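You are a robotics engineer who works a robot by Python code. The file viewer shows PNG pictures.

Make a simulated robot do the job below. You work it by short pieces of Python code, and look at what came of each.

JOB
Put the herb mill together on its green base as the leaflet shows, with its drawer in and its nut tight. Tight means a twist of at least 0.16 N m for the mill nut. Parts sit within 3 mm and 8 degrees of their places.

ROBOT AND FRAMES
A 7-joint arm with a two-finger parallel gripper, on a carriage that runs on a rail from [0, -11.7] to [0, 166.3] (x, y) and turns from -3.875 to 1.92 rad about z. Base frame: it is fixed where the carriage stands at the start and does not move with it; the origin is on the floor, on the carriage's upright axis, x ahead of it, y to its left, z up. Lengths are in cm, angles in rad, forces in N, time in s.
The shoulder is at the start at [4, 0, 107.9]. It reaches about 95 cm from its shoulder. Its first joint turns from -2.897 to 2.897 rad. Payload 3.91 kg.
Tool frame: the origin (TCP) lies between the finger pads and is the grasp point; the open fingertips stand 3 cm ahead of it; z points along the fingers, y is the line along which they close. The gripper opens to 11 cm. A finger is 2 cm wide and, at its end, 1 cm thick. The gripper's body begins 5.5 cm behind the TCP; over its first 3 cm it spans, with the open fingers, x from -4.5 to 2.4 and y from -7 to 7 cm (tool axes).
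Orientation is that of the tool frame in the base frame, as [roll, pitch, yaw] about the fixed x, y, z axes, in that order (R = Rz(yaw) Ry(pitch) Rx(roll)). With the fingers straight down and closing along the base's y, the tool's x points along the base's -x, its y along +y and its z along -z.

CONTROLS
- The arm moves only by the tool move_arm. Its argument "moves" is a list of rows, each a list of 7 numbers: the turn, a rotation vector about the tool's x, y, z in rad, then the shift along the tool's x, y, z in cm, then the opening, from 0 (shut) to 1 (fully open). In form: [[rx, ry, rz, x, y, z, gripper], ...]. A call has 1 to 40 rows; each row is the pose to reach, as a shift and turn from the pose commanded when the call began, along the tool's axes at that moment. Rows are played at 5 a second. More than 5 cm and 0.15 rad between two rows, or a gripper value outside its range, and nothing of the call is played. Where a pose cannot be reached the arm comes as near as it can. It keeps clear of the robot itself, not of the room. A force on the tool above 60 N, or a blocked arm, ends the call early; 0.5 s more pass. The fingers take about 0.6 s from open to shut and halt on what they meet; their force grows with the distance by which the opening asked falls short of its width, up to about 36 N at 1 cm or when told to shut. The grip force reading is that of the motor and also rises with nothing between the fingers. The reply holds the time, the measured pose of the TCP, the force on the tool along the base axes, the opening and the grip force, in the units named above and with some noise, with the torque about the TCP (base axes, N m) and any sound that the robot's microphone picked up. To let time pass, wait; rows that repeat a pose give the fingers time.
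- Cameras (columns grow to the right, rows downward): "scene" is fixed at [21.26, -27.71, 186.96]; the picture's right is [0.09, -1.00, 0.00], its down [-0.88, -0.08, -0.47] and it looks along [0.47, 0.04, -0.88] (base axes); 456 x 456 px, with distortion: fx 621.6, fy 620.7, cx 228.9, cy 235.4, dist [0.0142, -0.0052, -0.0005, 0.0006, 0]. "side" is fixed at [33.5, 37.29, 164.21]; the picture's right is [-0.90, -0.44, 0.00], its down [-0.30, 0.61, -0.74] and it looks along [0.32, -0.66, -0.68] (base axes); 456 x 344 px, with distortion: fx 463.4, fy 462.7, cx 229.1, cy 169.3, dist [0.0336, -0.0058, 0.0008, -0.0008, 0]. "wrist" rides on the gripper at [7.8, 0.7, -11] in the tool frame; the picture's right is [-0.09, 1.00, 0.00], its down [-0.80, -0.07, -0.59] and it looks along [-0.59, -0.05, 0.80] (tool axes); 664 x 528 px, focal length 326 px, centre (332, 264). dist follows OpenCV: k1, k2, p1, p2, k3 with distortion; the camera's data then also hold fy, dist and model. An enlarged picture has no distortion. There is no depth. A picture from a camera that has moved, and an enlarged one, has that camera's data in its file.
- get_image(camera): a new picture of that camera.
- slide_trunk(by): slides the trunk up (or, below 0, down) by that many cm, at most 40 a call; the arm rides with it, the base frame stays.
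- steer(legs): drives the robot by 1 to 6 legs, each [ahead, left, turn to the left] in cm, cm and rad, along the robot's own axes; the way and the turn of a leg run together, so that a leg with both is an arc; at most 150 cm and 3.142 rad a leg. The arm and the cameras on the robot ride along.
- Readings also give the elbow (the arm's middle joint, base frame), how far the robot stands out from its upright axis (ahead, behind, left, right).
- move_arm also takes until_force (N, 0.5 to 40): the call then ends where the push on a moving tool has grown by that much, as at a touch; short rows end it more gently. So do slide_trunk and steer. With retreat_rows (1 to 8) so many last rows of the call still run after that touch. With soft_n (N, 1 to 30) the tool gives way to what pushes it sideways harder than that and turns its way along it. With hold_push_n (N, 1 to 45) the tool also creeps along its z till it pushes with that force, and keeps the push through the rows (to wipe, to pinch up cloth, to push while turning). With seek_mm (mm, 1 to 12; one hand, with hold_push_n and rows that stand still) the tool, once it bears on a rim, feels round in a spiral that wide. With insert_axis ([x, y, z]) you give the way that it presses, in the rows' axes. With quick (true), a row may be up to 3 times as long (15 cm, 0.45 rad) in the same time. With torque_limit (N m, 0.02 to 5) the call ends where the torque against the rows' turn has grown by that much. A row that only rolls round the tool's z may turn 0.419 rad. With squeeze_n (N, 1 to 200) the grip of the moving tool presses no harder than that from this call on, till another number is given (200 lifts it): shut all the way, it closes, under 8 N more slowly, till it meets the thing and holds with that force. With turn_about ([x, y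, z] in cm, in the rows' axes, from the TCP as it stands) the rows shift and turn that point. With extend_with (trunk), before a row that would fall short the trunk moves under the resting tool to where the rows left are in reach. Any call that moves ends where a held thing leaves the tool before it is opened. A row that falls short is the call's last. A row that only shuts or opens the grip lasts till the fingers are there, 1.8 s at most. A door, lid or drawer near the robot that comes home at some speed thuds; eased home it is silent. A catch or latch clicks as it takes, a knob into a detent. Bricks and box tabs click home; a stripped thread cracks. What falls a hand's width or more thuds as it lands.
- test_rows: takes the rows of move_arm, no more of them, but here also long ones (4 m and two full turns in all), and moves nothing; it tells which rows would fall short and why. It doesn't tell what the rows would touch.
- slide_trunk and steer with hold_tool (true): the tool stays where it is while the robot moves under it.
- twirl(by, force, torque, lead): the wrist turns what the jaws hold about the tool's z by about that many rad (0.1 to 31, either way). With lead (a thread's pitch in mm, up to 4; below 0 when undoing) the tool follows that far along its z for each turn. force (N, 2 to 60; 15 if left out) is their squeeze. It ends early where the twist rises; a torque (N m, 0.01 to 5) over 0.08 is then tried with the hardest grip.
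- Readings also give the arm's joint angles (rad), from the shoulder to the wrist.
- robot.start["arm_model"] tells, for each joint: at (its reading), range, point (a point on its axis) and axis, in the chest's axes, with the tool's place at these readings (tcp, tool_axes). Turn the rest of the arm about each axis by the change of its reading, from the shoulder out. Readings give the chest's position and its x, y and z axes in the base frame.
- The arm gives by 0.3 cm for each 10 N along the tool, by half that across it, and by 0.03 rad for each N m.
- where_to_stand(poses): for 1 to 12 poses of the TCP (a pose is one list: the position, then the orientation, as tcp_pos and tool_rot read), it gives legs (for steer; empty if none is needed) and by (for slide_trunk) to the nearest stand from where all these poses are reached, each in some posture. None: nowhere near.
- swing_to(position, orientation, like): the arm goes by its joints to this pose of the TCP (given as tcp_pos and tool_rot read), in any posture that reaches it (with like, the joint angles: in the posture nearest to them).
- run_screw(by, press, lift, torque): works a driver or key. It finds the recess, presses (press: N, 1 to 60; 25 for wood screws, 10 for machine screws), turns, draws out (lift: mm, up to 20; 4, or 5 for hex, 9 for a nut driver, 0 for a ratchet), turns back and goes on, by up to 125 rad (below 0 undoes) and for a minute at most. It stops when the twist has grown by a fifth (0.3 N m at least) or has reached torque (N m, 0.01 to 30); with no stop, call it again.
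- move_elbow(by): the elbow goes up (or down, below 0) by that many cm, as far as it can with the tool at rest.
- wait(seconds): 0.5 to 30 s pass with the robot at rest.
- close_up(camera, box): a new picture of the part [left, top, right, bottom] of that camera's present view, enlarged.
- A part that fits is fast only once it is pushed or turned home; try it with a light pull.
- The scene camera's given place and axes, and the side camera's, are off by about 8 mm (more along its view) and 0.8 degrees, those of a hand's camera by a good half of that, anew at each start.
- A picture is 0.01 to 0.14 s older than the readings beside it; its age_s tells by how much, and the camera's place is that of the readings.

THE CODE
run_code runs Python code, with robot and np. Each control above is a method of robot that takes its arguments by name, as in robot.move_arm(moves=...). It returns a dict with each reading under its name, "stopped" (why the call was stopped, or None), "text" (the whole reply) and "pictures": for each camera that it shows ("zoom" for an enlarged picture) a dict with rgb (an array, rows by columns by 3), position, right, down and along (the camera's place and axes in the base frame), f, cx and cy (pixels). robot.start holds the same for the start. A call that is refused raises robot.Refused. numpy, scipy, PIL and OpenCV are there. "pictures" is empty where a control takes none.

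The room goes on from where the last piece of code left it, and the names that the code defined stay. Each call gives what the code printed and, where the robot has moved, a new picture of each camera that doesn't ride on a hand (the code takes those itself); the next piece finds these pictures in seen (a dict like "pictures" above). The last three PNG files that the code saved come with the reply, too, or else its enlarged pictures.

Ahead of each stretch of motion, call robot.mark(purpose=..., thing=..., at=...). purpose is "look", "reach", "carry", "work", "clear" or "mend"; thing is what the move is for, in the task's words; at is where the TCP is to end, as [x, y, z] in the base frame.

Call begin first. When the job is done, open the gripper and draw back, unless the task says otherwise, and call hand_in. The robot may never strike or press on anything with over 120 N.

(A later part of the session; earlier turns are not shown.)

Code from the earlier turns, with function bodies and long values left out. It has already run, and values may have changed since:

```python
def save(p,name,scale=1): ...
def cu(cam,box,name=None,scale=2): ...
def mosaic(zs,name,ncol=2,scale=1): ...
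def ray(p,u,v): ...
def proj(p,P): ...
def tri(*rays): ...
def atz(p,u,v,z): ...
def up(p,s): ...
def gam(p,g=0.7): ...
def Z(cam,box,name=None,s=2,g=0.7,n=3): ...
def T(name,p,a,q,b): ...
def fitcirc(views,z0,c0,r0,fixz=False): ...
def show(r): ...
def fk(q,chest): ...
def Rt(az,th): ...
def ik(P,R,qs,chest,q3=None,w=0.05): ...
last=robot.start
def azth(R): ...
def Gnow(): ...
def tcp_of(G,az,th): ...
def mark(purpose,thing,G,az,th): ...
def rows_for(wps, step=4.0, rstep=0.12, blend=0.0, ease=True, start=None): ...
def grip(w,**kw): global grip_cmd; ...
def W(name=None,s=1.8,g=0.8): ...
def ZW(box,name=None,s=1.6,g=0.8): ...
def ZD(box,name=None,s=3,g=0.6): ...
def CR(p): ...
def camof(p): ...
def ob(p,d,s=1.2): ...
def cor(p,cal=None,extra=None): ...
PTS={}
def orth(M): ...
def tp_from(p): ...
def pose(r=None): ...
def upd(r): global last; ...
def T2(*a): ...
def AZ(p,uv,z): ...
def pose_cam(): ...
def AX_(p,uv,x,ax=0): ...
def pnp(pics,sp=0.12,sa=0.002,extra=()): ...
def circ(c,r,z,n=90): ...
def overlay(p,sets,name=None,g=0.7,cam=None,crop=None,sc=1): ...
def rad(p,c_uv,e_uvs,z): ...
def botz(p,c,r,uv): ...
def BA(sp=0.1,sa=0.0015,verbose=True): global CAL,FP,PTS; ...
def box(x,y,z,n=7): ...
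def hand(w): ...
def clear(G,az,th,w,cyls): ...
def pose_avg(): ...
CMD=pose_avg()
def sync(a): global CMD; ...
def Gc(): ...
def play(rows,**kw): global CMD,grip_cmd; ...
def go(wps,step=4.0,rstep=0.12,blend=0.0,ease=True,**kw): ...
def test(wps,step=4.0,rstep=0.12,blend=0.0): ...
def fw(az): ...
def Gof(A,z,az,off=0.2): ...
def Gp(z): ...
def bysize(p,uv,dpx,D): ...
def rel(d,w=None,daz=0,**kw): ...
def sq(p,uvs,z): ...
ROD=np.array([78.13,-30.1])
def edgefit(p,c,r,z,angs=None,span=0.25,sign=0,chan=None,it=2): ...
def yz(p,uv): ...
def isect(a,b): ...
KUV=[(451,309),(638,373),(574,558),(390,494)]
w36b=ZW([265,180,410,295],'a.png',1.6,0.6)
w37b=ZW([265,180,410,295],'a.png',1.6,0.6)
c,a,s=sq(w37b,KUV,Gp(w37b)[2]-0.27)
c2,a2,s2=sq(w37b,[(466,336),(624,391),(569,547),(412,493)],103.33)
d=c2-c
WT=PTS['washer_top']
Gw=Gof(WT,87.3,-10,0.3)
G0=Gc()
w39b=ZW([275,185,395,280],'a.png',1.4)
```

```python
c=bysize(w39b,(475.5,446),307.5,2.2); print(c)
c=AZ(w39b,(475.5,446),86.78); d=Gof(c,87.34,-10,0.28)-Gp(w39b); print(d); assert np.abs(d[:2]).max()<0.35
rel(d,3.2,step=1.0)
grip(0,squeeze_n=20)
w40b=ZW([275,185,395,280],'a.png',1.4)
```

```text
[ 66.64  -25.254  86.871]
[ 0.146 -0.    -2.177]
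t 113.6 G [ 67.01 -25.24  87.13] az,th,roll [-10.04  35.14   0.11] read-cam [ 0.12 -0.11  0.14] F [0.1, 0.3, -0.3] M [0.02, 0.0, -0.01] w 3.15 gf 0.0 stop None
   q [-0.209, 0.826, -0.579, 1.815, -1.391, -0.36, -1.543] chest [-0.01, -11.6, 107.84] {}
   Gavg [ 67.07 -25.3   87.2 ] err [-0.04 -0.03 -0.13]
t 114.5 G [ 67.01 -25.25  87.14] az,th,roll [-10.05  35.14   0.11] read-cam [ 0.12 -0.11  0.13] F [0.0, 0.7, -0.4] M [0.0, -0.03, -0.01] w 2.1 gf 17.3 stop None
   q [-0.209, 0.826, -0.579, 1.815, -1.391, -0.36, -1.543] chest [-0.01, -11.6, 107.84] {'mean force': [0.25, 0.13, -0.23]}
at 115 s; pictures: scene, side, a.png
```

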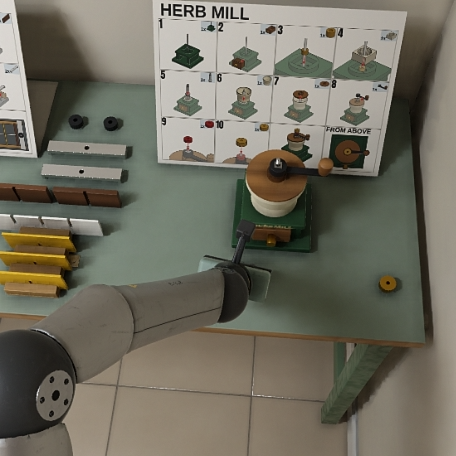

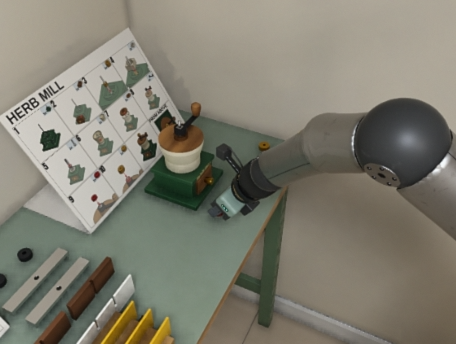

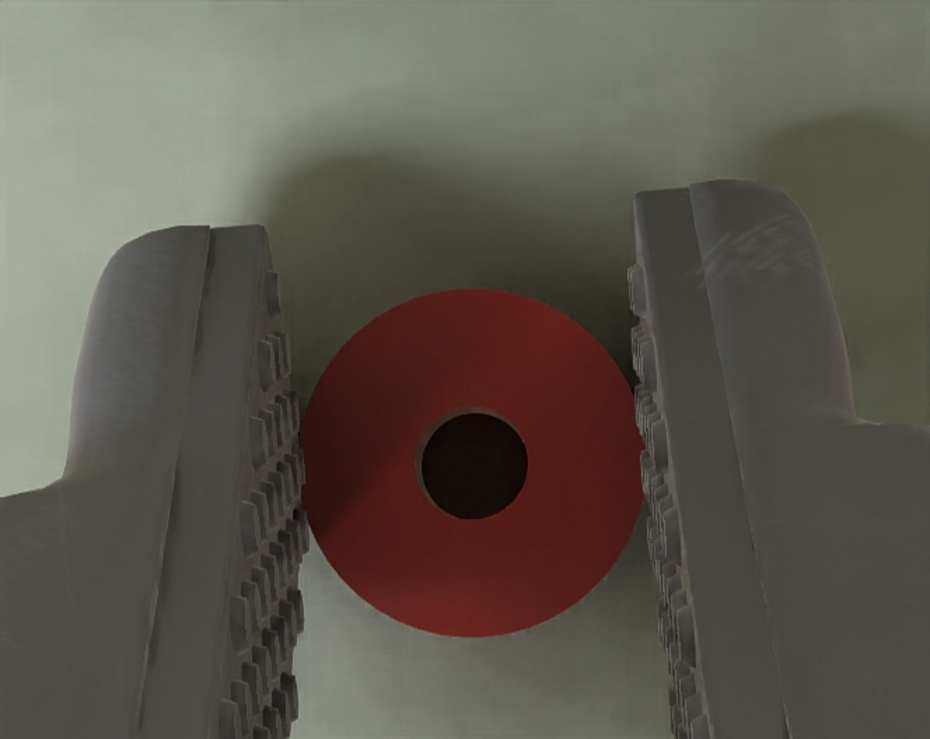

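```python
o=bysize(w40b,(472,463),349.5,2.2)-Gp(w40b); print(o,o@fw(-10),o@fw(80))
G0=Gc(); Gt=Gof(ROD,107.1,-10,-(o@fw(-10)))+[-0.08,0,0]
mark('carry','red washer',Gof(ROD,104.6,-10,0.4),-10,35)
go([(G0+[0.3,0,12],CMD[1],None),([70.5,-27,107],Rt(-10,35),None),([76.5,-29.5,108.4],Rt(-10,35),None),(Gt,Rt(-10,35),None)],step=3.4,blend=0.6)
w41b=ZW([275,185,395,280],'a.png',1.4)
```

```text
[-0.344  0.045 -0.474] -0.3469484487993348 -0.015988141043435225
t 117.0 G [ 78.37 -30.03 107.12] az,th,roll [-10.14  35.08   0.06] read-cam [ 0.12 -0.12 -0.05] F [-0.8, -0.1, -0.2] M [0.0, 0.0, -0.01] w 2.1 gf 17.4 stop None
   q [-0.19, 0.899, -0.904, 1.155, -2.121, -0.845, -0.616] chest [-0.02, -11.6, 107.84] {}
   Gavg [ 78.43 -30.09 107.09] err [ 0.03  0.07 -0.01]
at 117 s; pictures: scene, side, a.png
```

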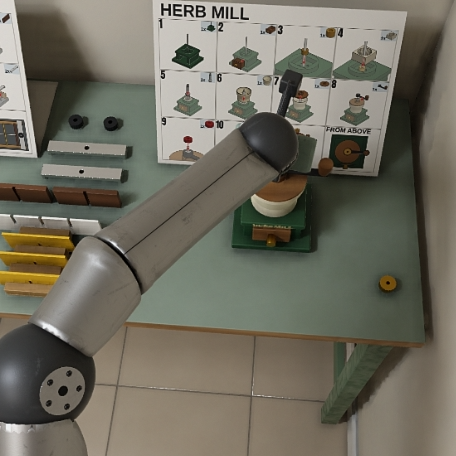

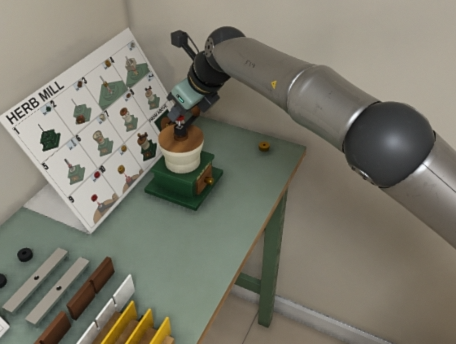

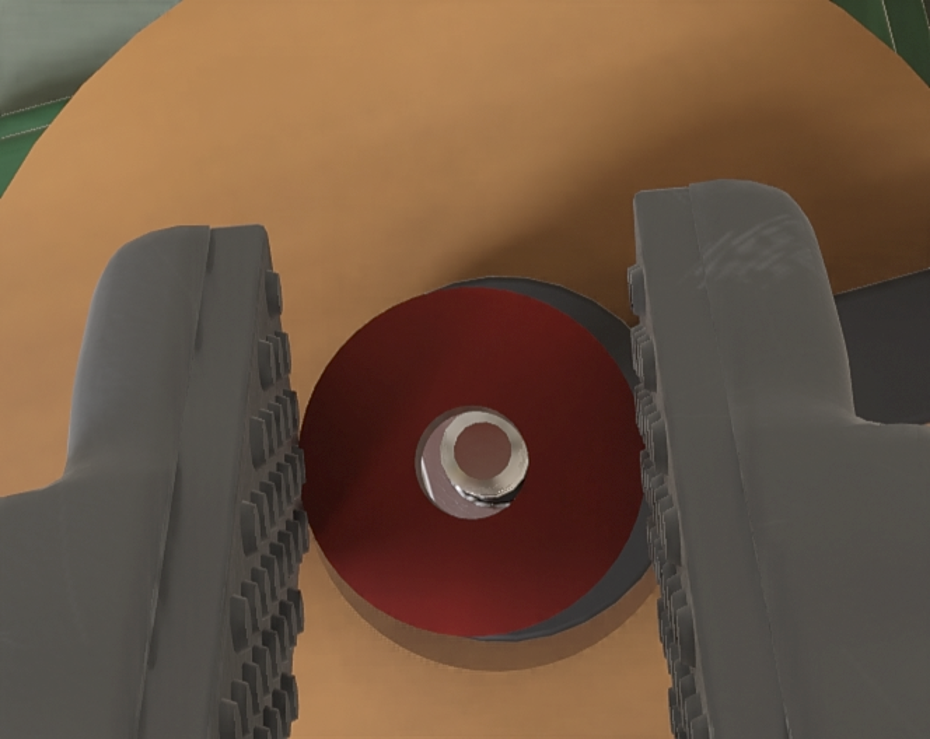

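```python
d=AZ(w41b,(483,450),105.03)-AZ(w41b,(472,462.5),Gp(w41b)[2]-0.47); print(d)
rel([d[0]+0.03,d[1],-0.5],step=0.25)
w42b=ZW([275,185,395,280],'a.png',1.4)
```

```text
[ 0.139 -0.05  -1.618]
t 118.0 G [ 78.66 -30.27 106.66] az,th,roll [-10.01  35.08   0.19] read-cam [-0.01  0.11 -0.24] F [-0.2, 0.0, 0.3] M [-0.01, -0.01, -0.03] w 2.1 gf 16.8 stop None
   q [-0.185, 0.909, -0.899, 1.148, -2.115, -0.841, -0.618] chest [-0.01, -11.6, 107.84] {}
   Gavg [ 78.65 -30.21 106.54] err [ 0.09 -0.   -0.06]
at 118 s; pictures: scene, side, a.png
```

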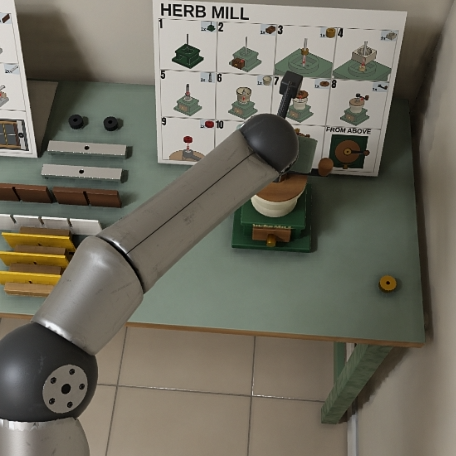

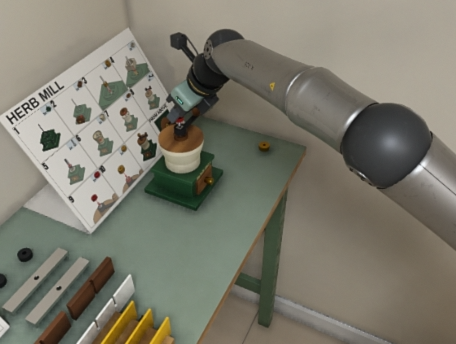

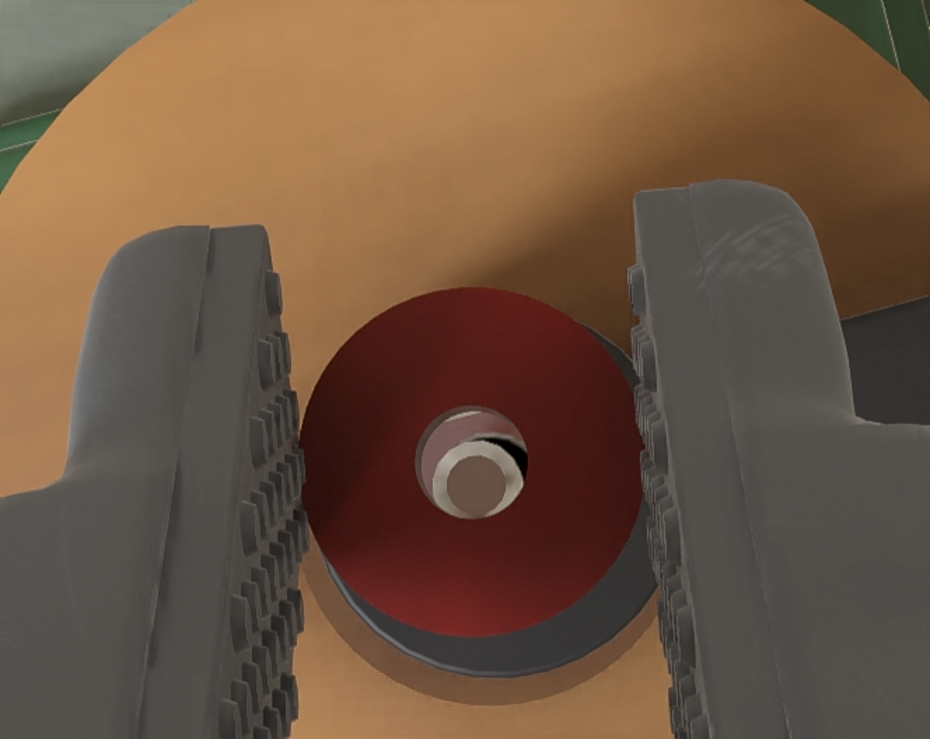

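```python
G0=Gc()
go([(G0+[-0.05,0.01,-0.2],CMD[1],None),(G0+[-0.05,0.01,-2.15],CMD[1],None)],step=0.22,until_force=4)
w43b=ZW([275,185,395,280],'a.png',1.4); h43=ZD([150,100,226,157],'c.png',2.4,0.6)
```

```text
t 120.4 G [ 78.39 -30.3  104.6 ] az,th,roll [-10.08  35.15   0.08] read-cam [ 0.09  0.06 -0.12] F [-0.1, -0.6, 4.2] M [0.04, -0.06, 0.03] w 2.1 gf 17.3 stop None
   q [-0.185, 0.918, -0.878, 1.185, -2.091, -0.799, -0.653] chest [-0.03, -11.6, 107.85] {}
   Gavg [ 78.44 -30.27 104.54] err [-0.07 -0.07  0.09]
at 120 s; pictures: scene, side, a.png, c.png
```

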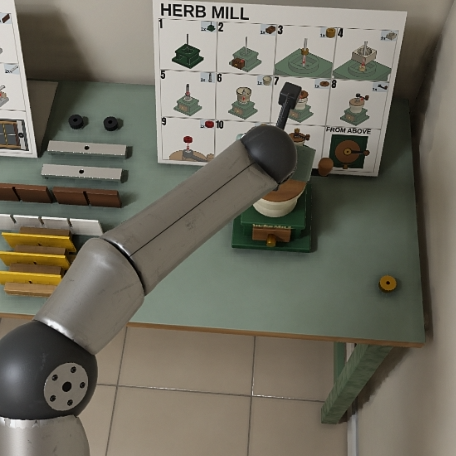

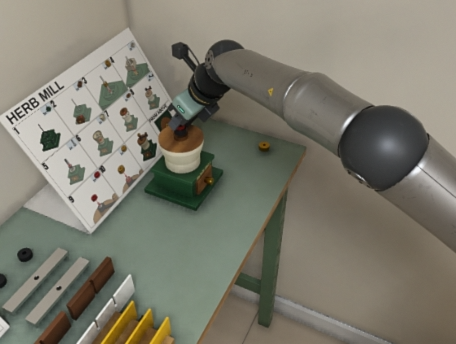

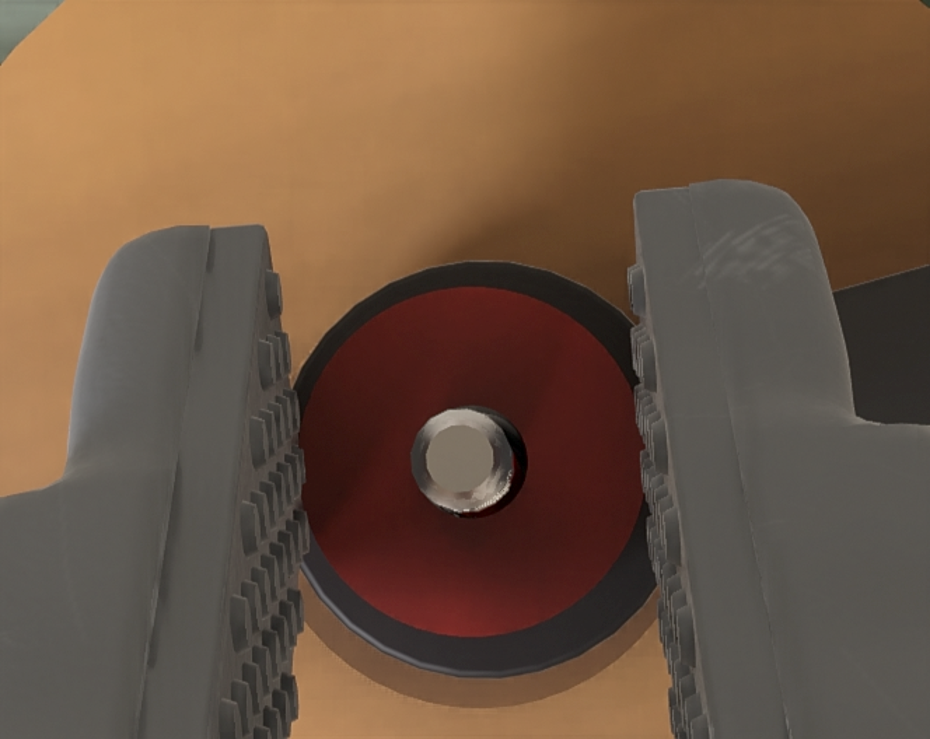

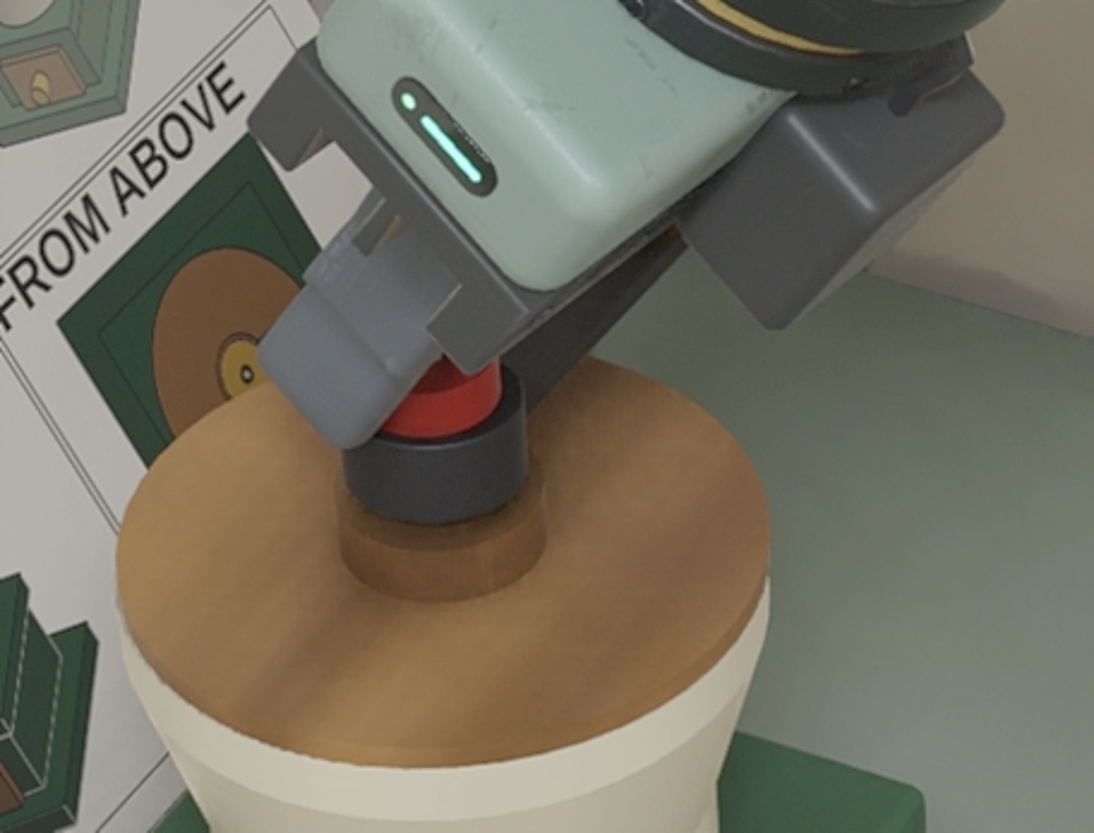

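```python
NT=PTS['nut_top']; TH=38; Gn=Gof(NT,87.45,-35,0.2); G0=Gc()
mark('clear','red washer',G0+[-2,0,3],-10,35)
grip(3.4)
mark('reach','mill nut',Gn,-35,TH)
go([(G0+[-1.5,0.2,3],CMD[1],3.6),([70,-34,105.5],Rt(-20,TH),4.2),(Gn+[0,1,8],Rt(-35,TH),4.2),(Gn+[0,0,2.3],Rt(-35,TH),4.2)],step=3.4,blend=0.4)
print(last['stands out'])
w44b=ZW([275,185,395,280],'a.png',1.4); h44=ZD([160,105,205,140],'c.png',2.6,0.6)
```

```text
t 121.0 G [ 78.48 -30.26 104.29] az,th,roll [-10.06  35.28   0.01] read-cam [ 0.16 -0.05  0.14] F [0.2, -0.4, 0.7] M [0.02, -0.02, 0.01] w 3.41 gf 0.0 stop None
   q [-0.185, 0.918, -0.874, 1.19, -2.089, -0.794, -0.656] chest [-0.01, -11.6, 107.83] {'mean force': [0.04, 0.56, 1.42]}
t 123.9 G [ 66.01 -50.65  89.59] az,th,roll [-34.74  38.02   0.03] read-cam [ 0.17 -0.08 -0.03] F [-0.4, -0.4, 0.5] M [0.0, -0.01, 0.03] w 4.2 gf 0.1 stop None
   q [0.093, 0.997, -0.733, 1.492, -1.688, -0.431, -1.005] chest [-0.02, -11.6, 107.87] {}
   Gavg [ 66.1  -50.69  89.57] err [-0.07 -0.06 -0.18]
[68.9, 20.9, 198.9, 42.4]
at 124 s; pictures: scene, side, a.png, c.png
```

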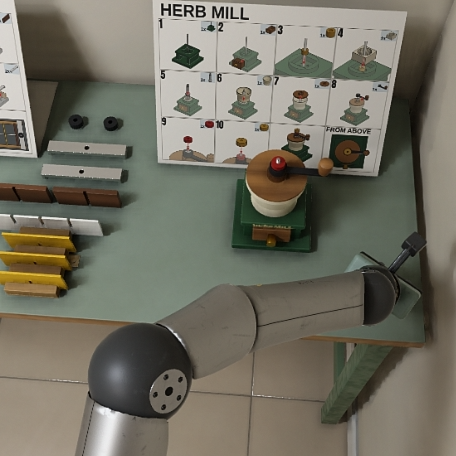

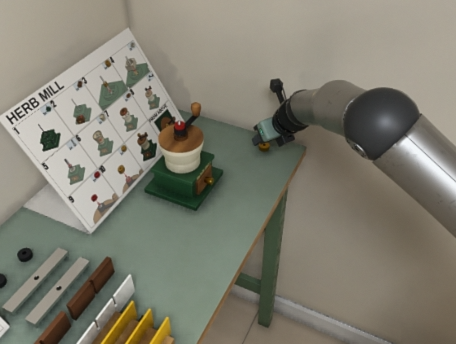

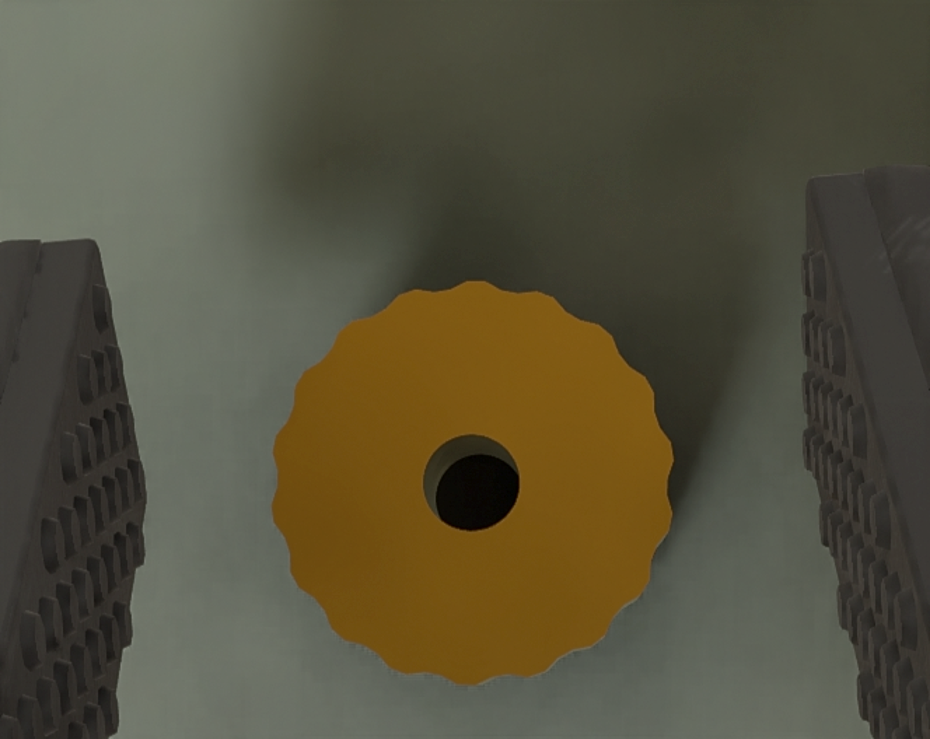

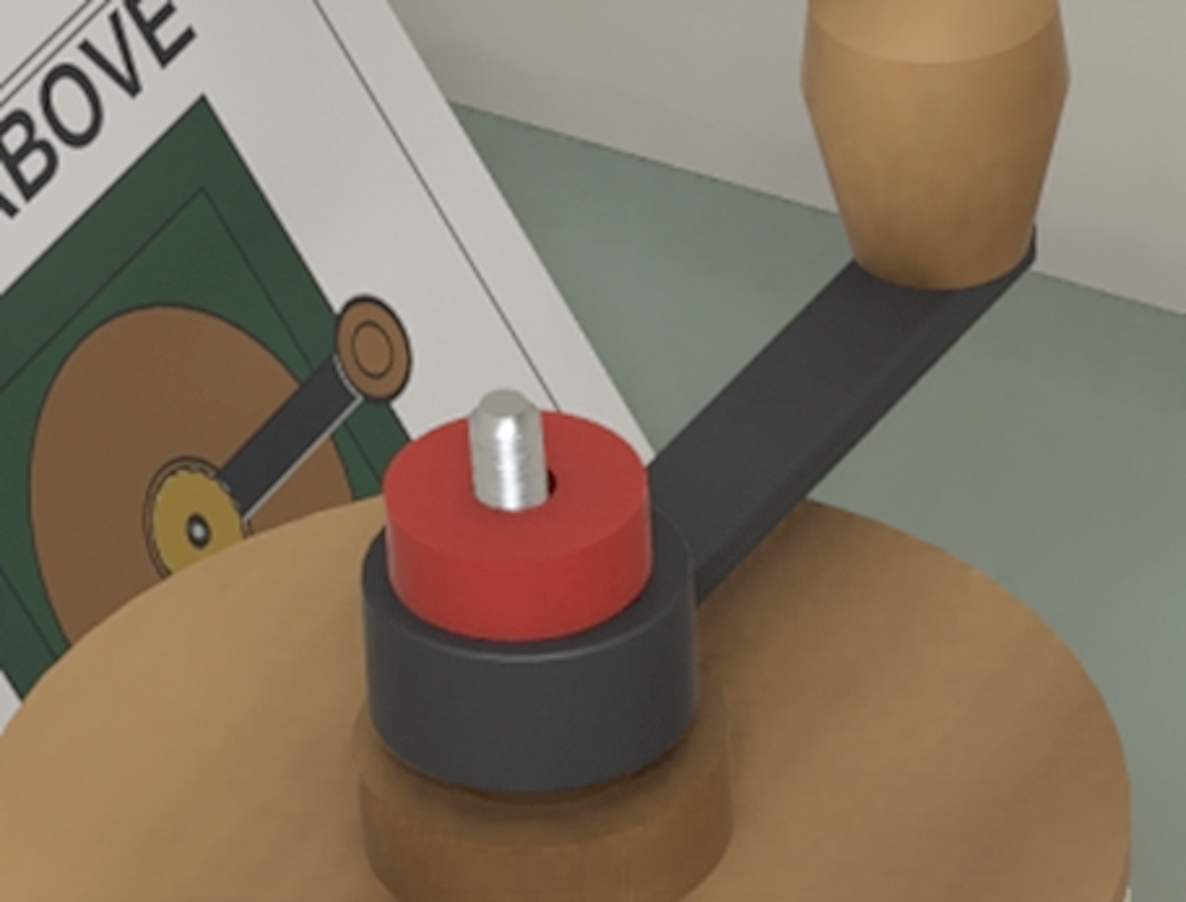

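```python
c=bysize(w44b,(472,482.5),404,2.8); print(c)
c=AZ(w44b,(472,482.5),87.25); d=Gof(c,87.47,-35,0.2)-Gp(w44b); print(d); assert np.abs(d[:2]).max()<0.35
rel(d,3.8,step=1.0)
grip(0,squeeze_n=15)
w45b=ZW([275,185,395,280],'a.png',1.4)
G0=Gc()
wps=[(G0+[0.3,1.5,11],CMD[1],None),([70,-36,107],Rt(10,TH),None),([76.5,-31,108.6],Rt(40,TH),None),(Gof(ROD,107.3,46),Rt(46,TH),None)]
test(wps+[(Gof(ROD,106,a),Rt(a,TH),None) for a in (46,-14,-74)],step=8,rstep=0.25,blend=0.0)
```

```text
[ 65.786 -50.428  87.497]
[-0.038  0.103 -2.12 ]
t 124.9 G [ 66.2  -50.5   87.59] az,th,roll [-34.7   38.08  -0.05] read-cam [ 0.09 -0.17 -0.06] F [-0.4, 0.0, 0.4] M [0.0, 0.02, 0.01] w 3.91 gf 0.0 stop None
   q [0.11, 1.021, -0.696, 1.491, -1.634, -0.401, -1.063] chest [-0.0, -11.61, 107.87] {}
   Gavg [ 66.24 -50.58  87.56] err [ 0.11 -0.06 -0.07]
t 125.9 G [ 66.19 -50.49  87.59] az,th,roll [-34.7   38.07  -0.07] read-cam [ 0.08 -0.16 -0.06] F [0.5, 0.2, 0.7] M [0.02, 0.03, -0.01] w 2.75 gf 13.7 stop None
   q [0.11, 1.021, -0.698, 1.491, -1.634, -0.401, -1.063] chest [-0.01, -11.6, 107.87] {'mean force': [0.0, 0.01, 0.15]}
every row is in reach
at 126 s; pictures: scene, side, a.png
```

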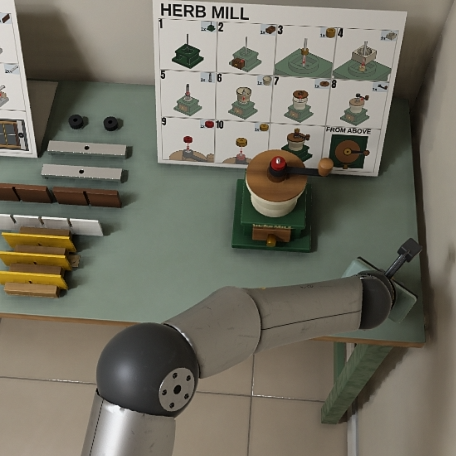

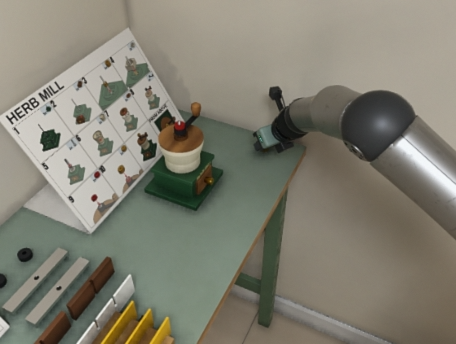

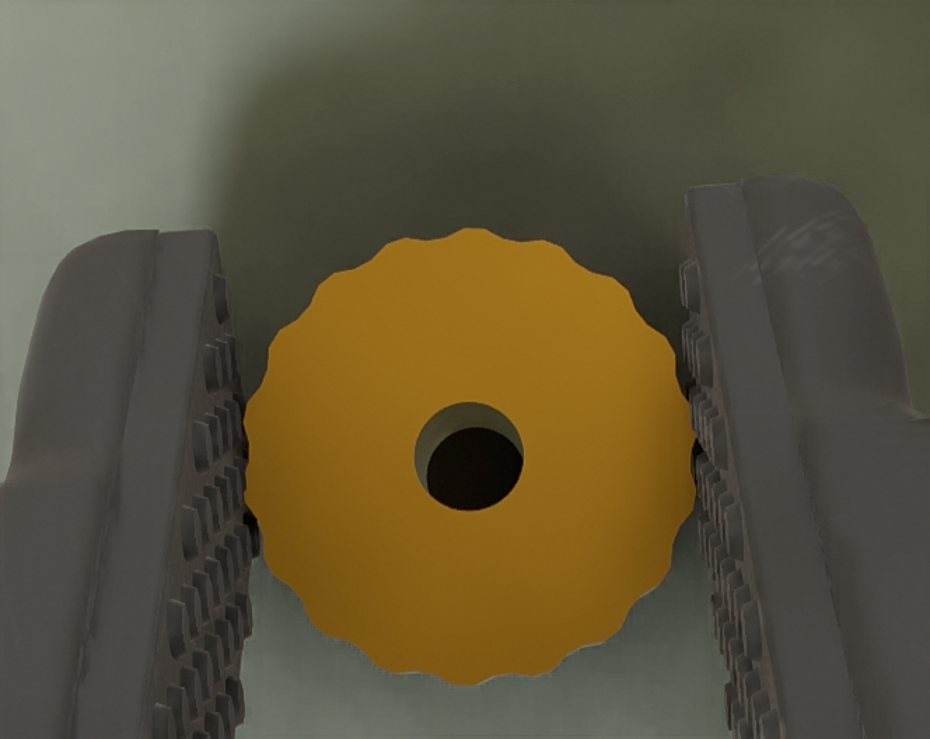

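```python
o=AZ(w45b,(469.5,456.5),Gp(w45b)[2]-0.2)-Gp(w45b); OFFN=-(o@fw(-34.7)); print(OFFN,o@fw(55.3),bysize(w45b,(469.5,456.5),458,2.8)-Gp(w45b))
print(clear(Gof(ROD,105.5,46),46,TH,3.8,dict(knob=(78,-37.6,1.2,105.5))))
mark('carry','mill nut',Gof(ROD,106.2,46,OFFN),46,TH)
go([(G0+[0.3,1.5,11],CMD[1],None),([70,-36,107.5],Rt(10,TH),None),([76.5,-31,108.8],Rt(40,TH),None),(Gof(ROD,107.4,46,OFFN),Rt(46,TH),None)],step=3.4,rstep=0.11,blend=0.6)
w46b=ZW([275,185,395,280],'a.png',1.4); h46=ZD([150,90,226,147],'c.png',2.6,0.6)
```

```text
0.30813653575853683 -0.012916210167575567 [-0.278  0.169 -0.031]
({'knob': 3.1}, 'ymin', np.float64(-46.1))
t 130.0 G [ 78.24 -29.92 107.44] az,th,roll [45.87 37.81 -0.07] read-cam [ 0.1  -0.03 -0.09] F [-0.4, 0.5, -0.2] M [0.0, -0.02, 0.01] w 2.75 gf 13.6 stop None
   q [0.253, 1.056, -0.529, 0.639, -2.032, -1.401, -1.436] chest [-0.02, -11.59, 107.87] {}
   Gavg [ 78.29 -29.94 107.4 ] err [-0.05 -0.06 -0.  ]
at 130 s; pictures: scene, side, a.png, c.png
```

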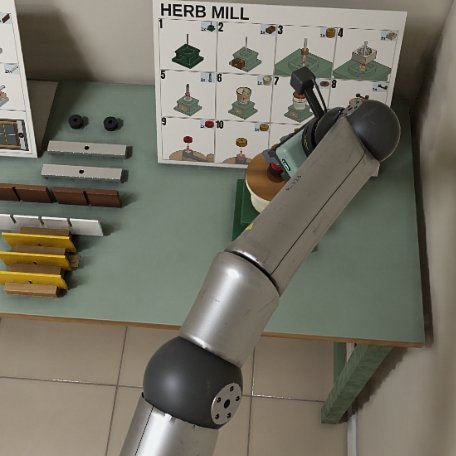

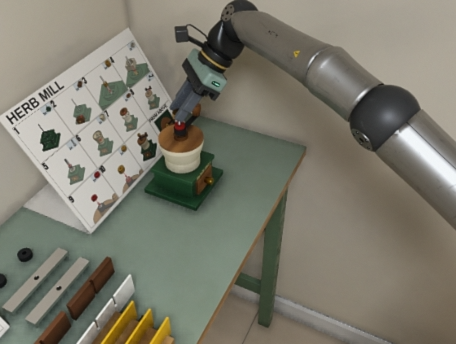

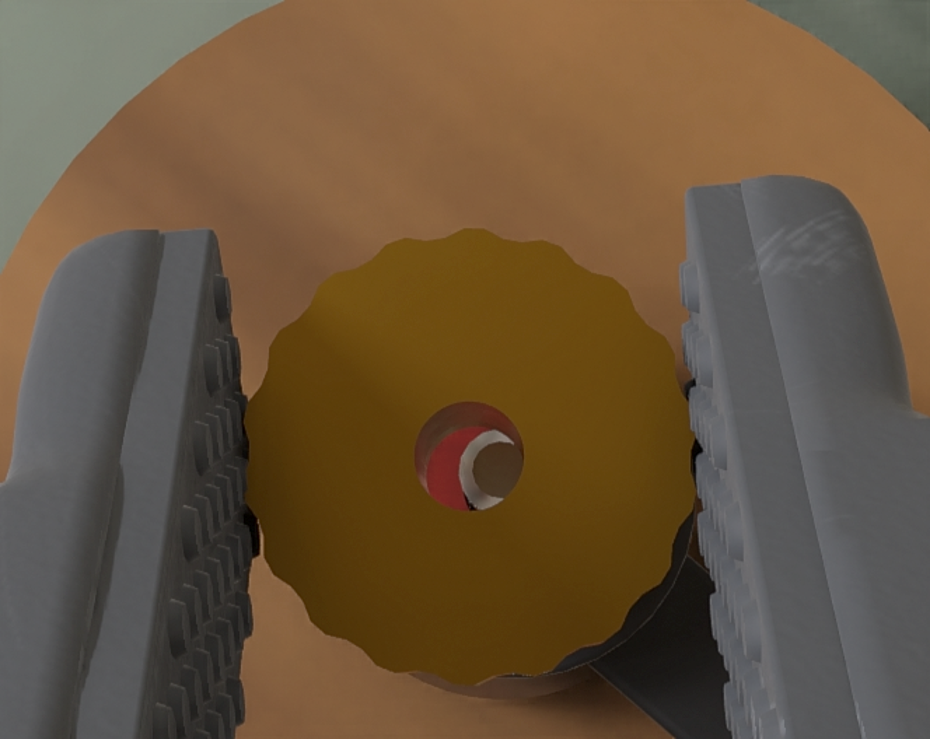

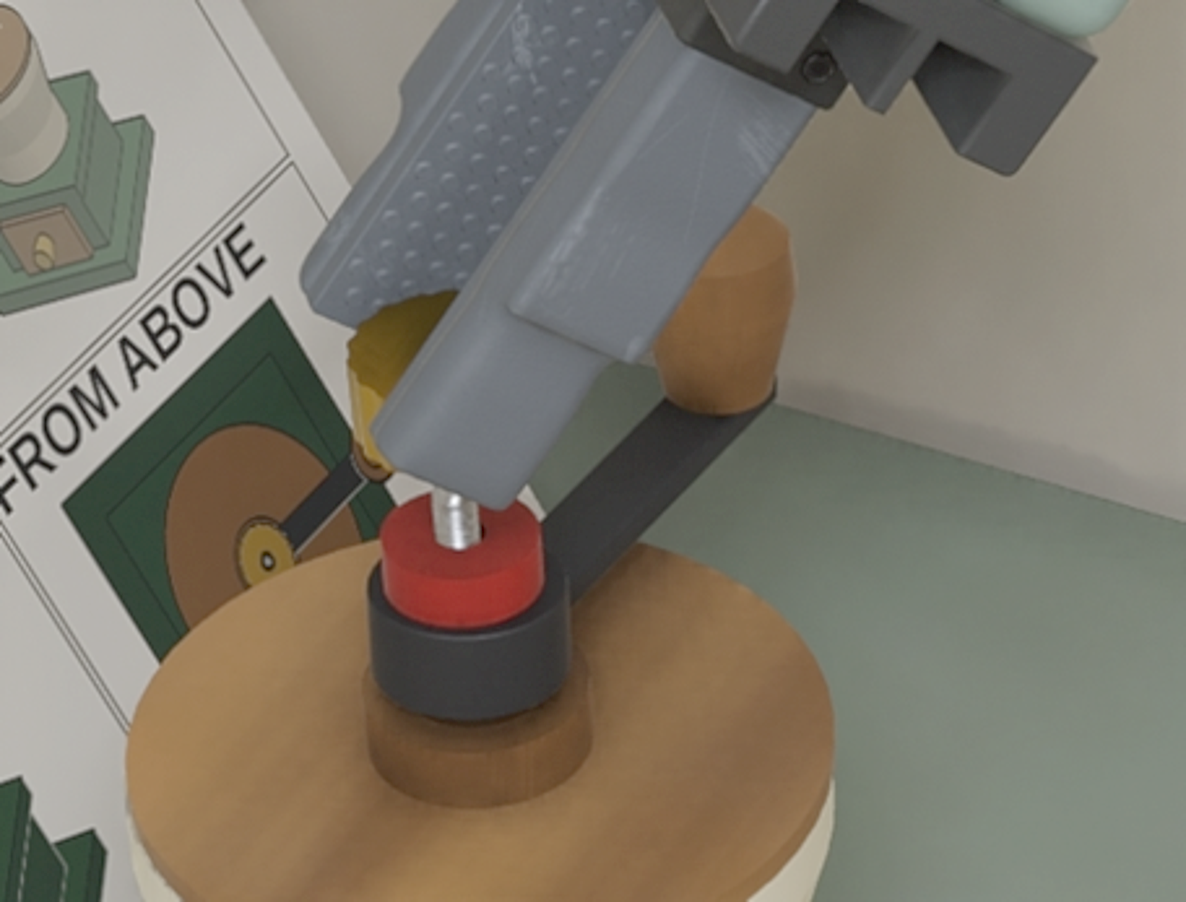

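```python
NUV=(469.5,456.5)
d=AZ(w46b,(499.5,469),105.03)-AZ(w46b,NUV,Gp(w46b)[2]-0.2); print(d)
rel([d[0],d[1],-0.65],step=0.25)
w47b=ZW([275,185,395,280],'a.png',1.4)
```

```text
[ 0.152 -0.013 -2.214]
t 131.0 G [ 78.61 -29.78 106.82] az,th,roll [45.83 37.94  0.01] read-cam [-0.01 -0.09 -0.15] F [0.1, 0.1, -0.5] M [-0.05, -0.02, 0.01] w 2.75 gf 14.0 stop None
   q [0.255, 1.068, -0.527, 0.632, -2.028, -1.395, -1.436] chest [-0.0, -11.6, 107.87] {}
   Gavg [ 78.61 -29.83 106.74] err [ 0.11  0.06 -0.01]
at 131 s; pictures: scene, side, a.png
```

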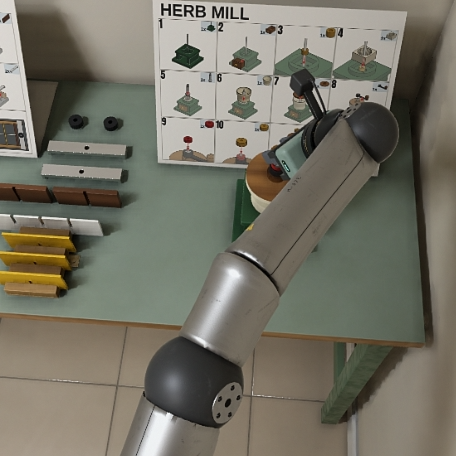

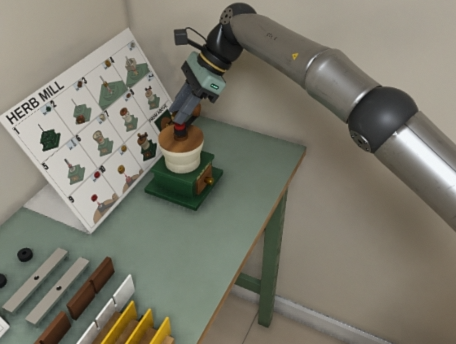

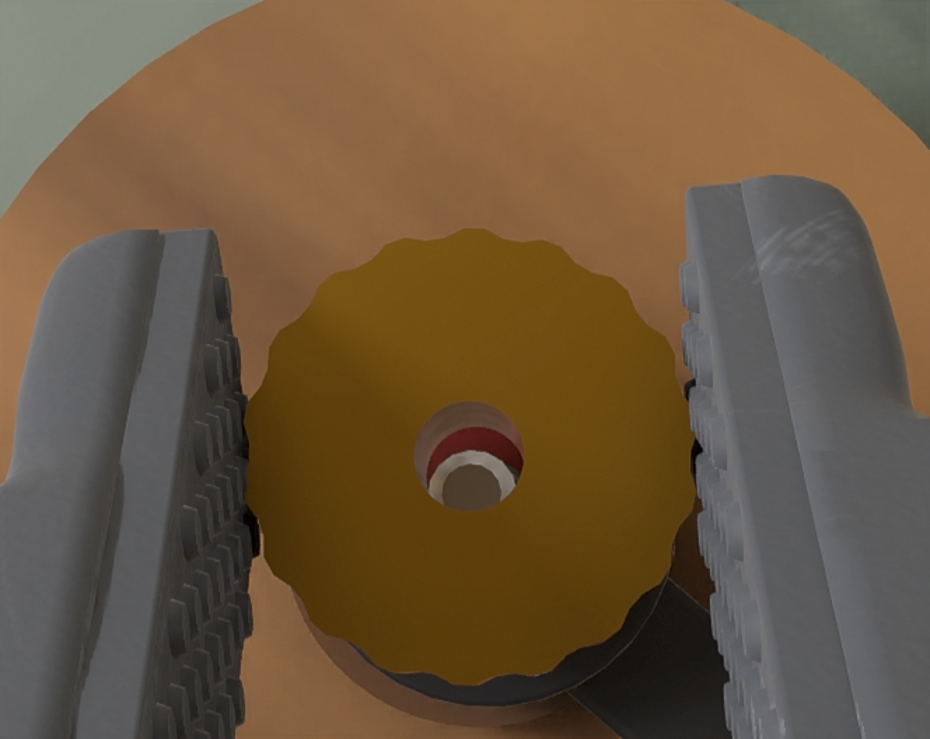

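```python
d=AZ(w47b,(471,493),105.03)-AZ(w47b,NUV,Gp(w47b)[2]-0.2); print(d)
G0=Gc()
go([(G0+[-0.03,d[1],-0.15],CMD[1],None),(G0+[-0.03,d[1],-1.25],CMD[1],None)],step=0.13,until_force=3)
w48b=ZW([275,185,395,280],'a.png',1.4); h48=ZD([160,100,210,140],'c.png',2.6,0.6)
```

```text
[-0.12  -0.025 -1.588]
t 132.4 G [ 78.53 -29.84 106.42] az,th,roll [45.78 37.83  0.01] read-cam [ 0.03 -0.14  0.07] F [-0.5, 0.3, 0.4] M [0.01, 0.0, 0.02] w 2.75 gf 13.2 stop stopped in row 4: the force on the tool changed by as much as was asked; the commanded pose now lies on the row's line, as far along as the tool got
   q [0.257, 1.07, -0.527, 0.634, -2.028, -1.393, -1.44] chest [-0.01, -11.6, 107.87] {'stopped in row 4': "the force on the tool changed by as much as was asked; the commanded pose now lies on the row's line, as far along as the tool got"}
at 132 s; pictures: scene, side, a.png, c.png
```

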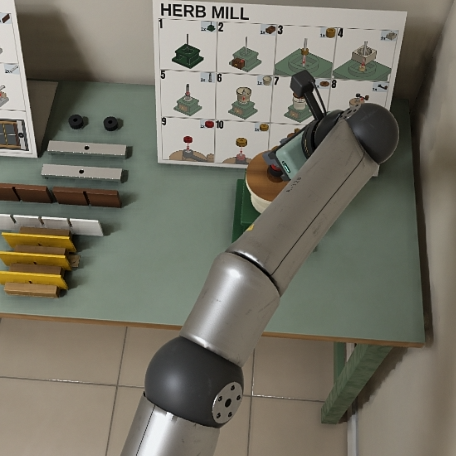

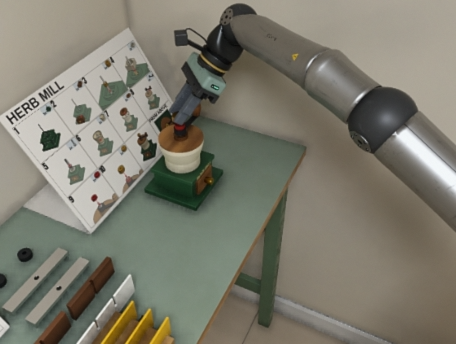

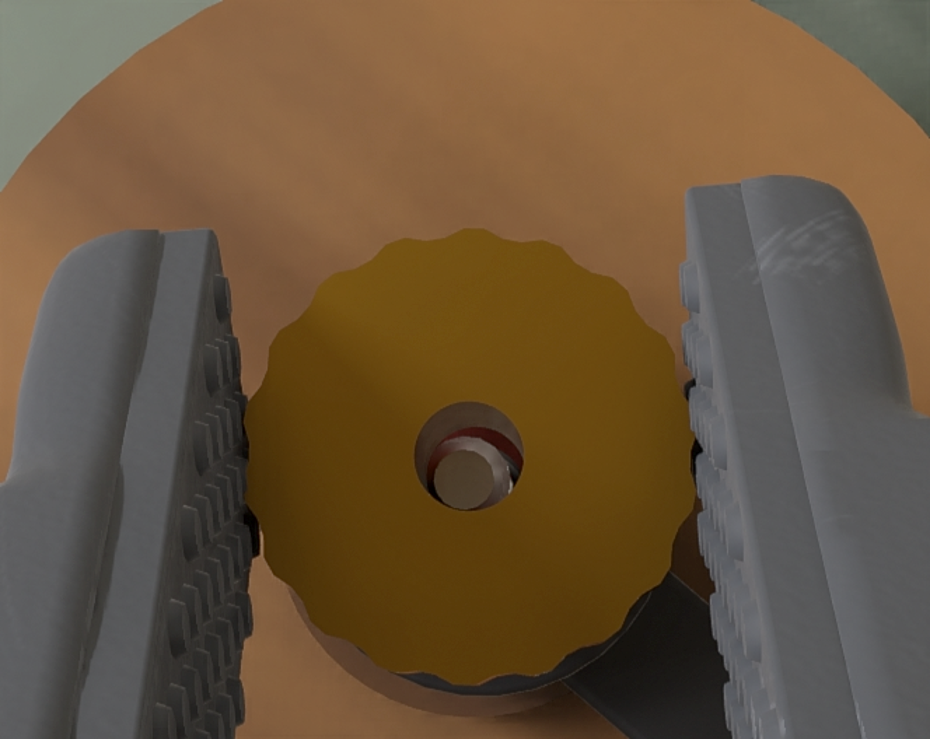

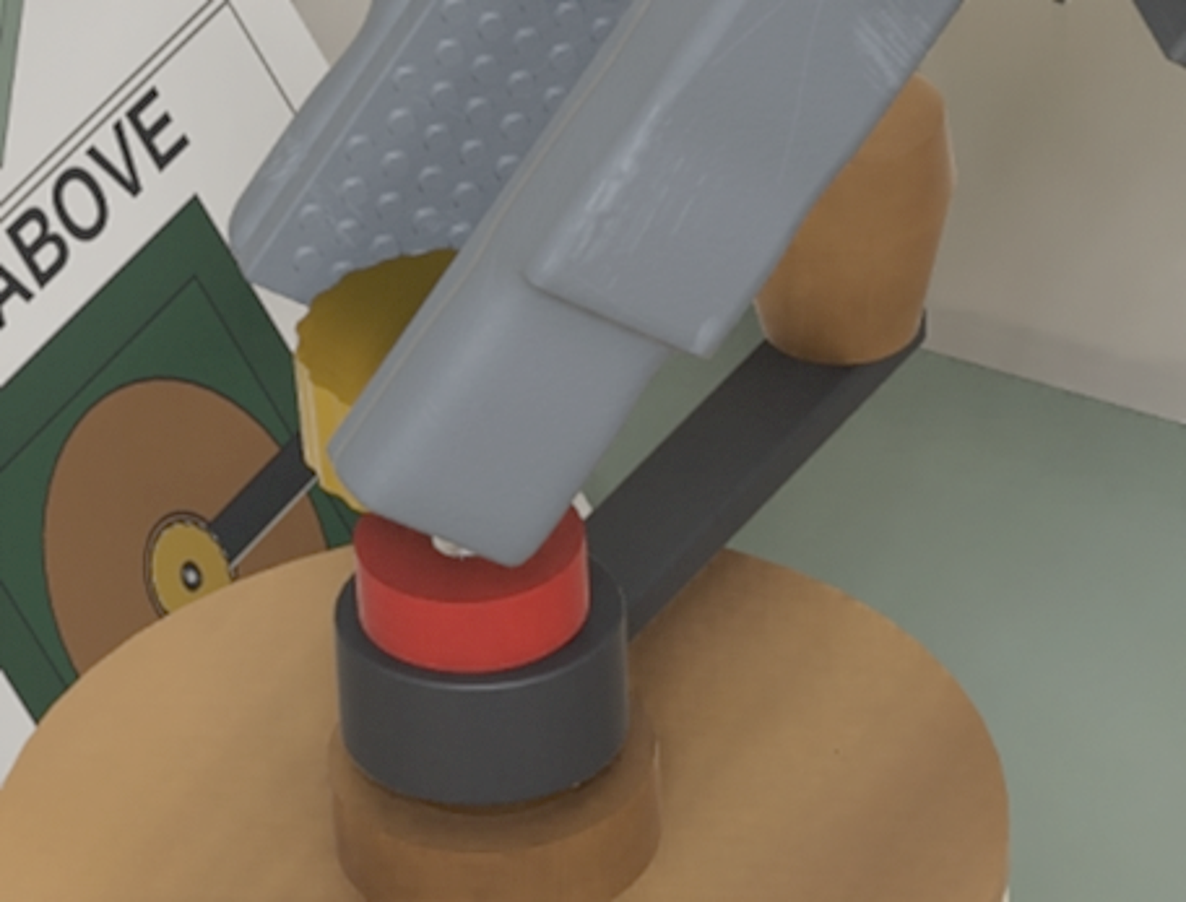

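```python
d=AZ(w48b,(464,480),105.03)-AZ(w48b,NUV,Gp(w48b)[2]-0.2); print(d)
G0=Gc()
go([(G0+[d[0],d[1],0.0],CMD[1],None),(G0+[d[0],d[1],-0.9],CMD[1],None)],step=0.1,until_force=4)
w49b=ZW([275,185,395,280],'a.png',1.4); h49=ZD([160,100,210,140],'c.png',2.6,0.6)
```

```text
[-0.098  0.033 -1.194]
t 134.5 G [ 78.32 -29.71 106.18] az,th,roll [45.85 38.01  0.1 ] read-cam [-0.   -0.29  0.06] F [0.0, -0.4, -0.2] M [0.0, -0.01, -0.03] w 2.75 gf 13.0 stop stopped in row 8: the force on the tool changed by as much as was asked; the commanded pose now lies on the row's line, as far along as the tool got
   q [0.25, 1.063, -0.527, 0.66, -2.026, -1.382, -1.456] chest [-0.01, -11.6, 107.87] {'stopped in row 8': "the force on the tool changed by as much as was asked; the commanded pose now lies on the row's line, as far along as the tool got"}
at 135 s; pictures: scene, side, a.png, c.png
```

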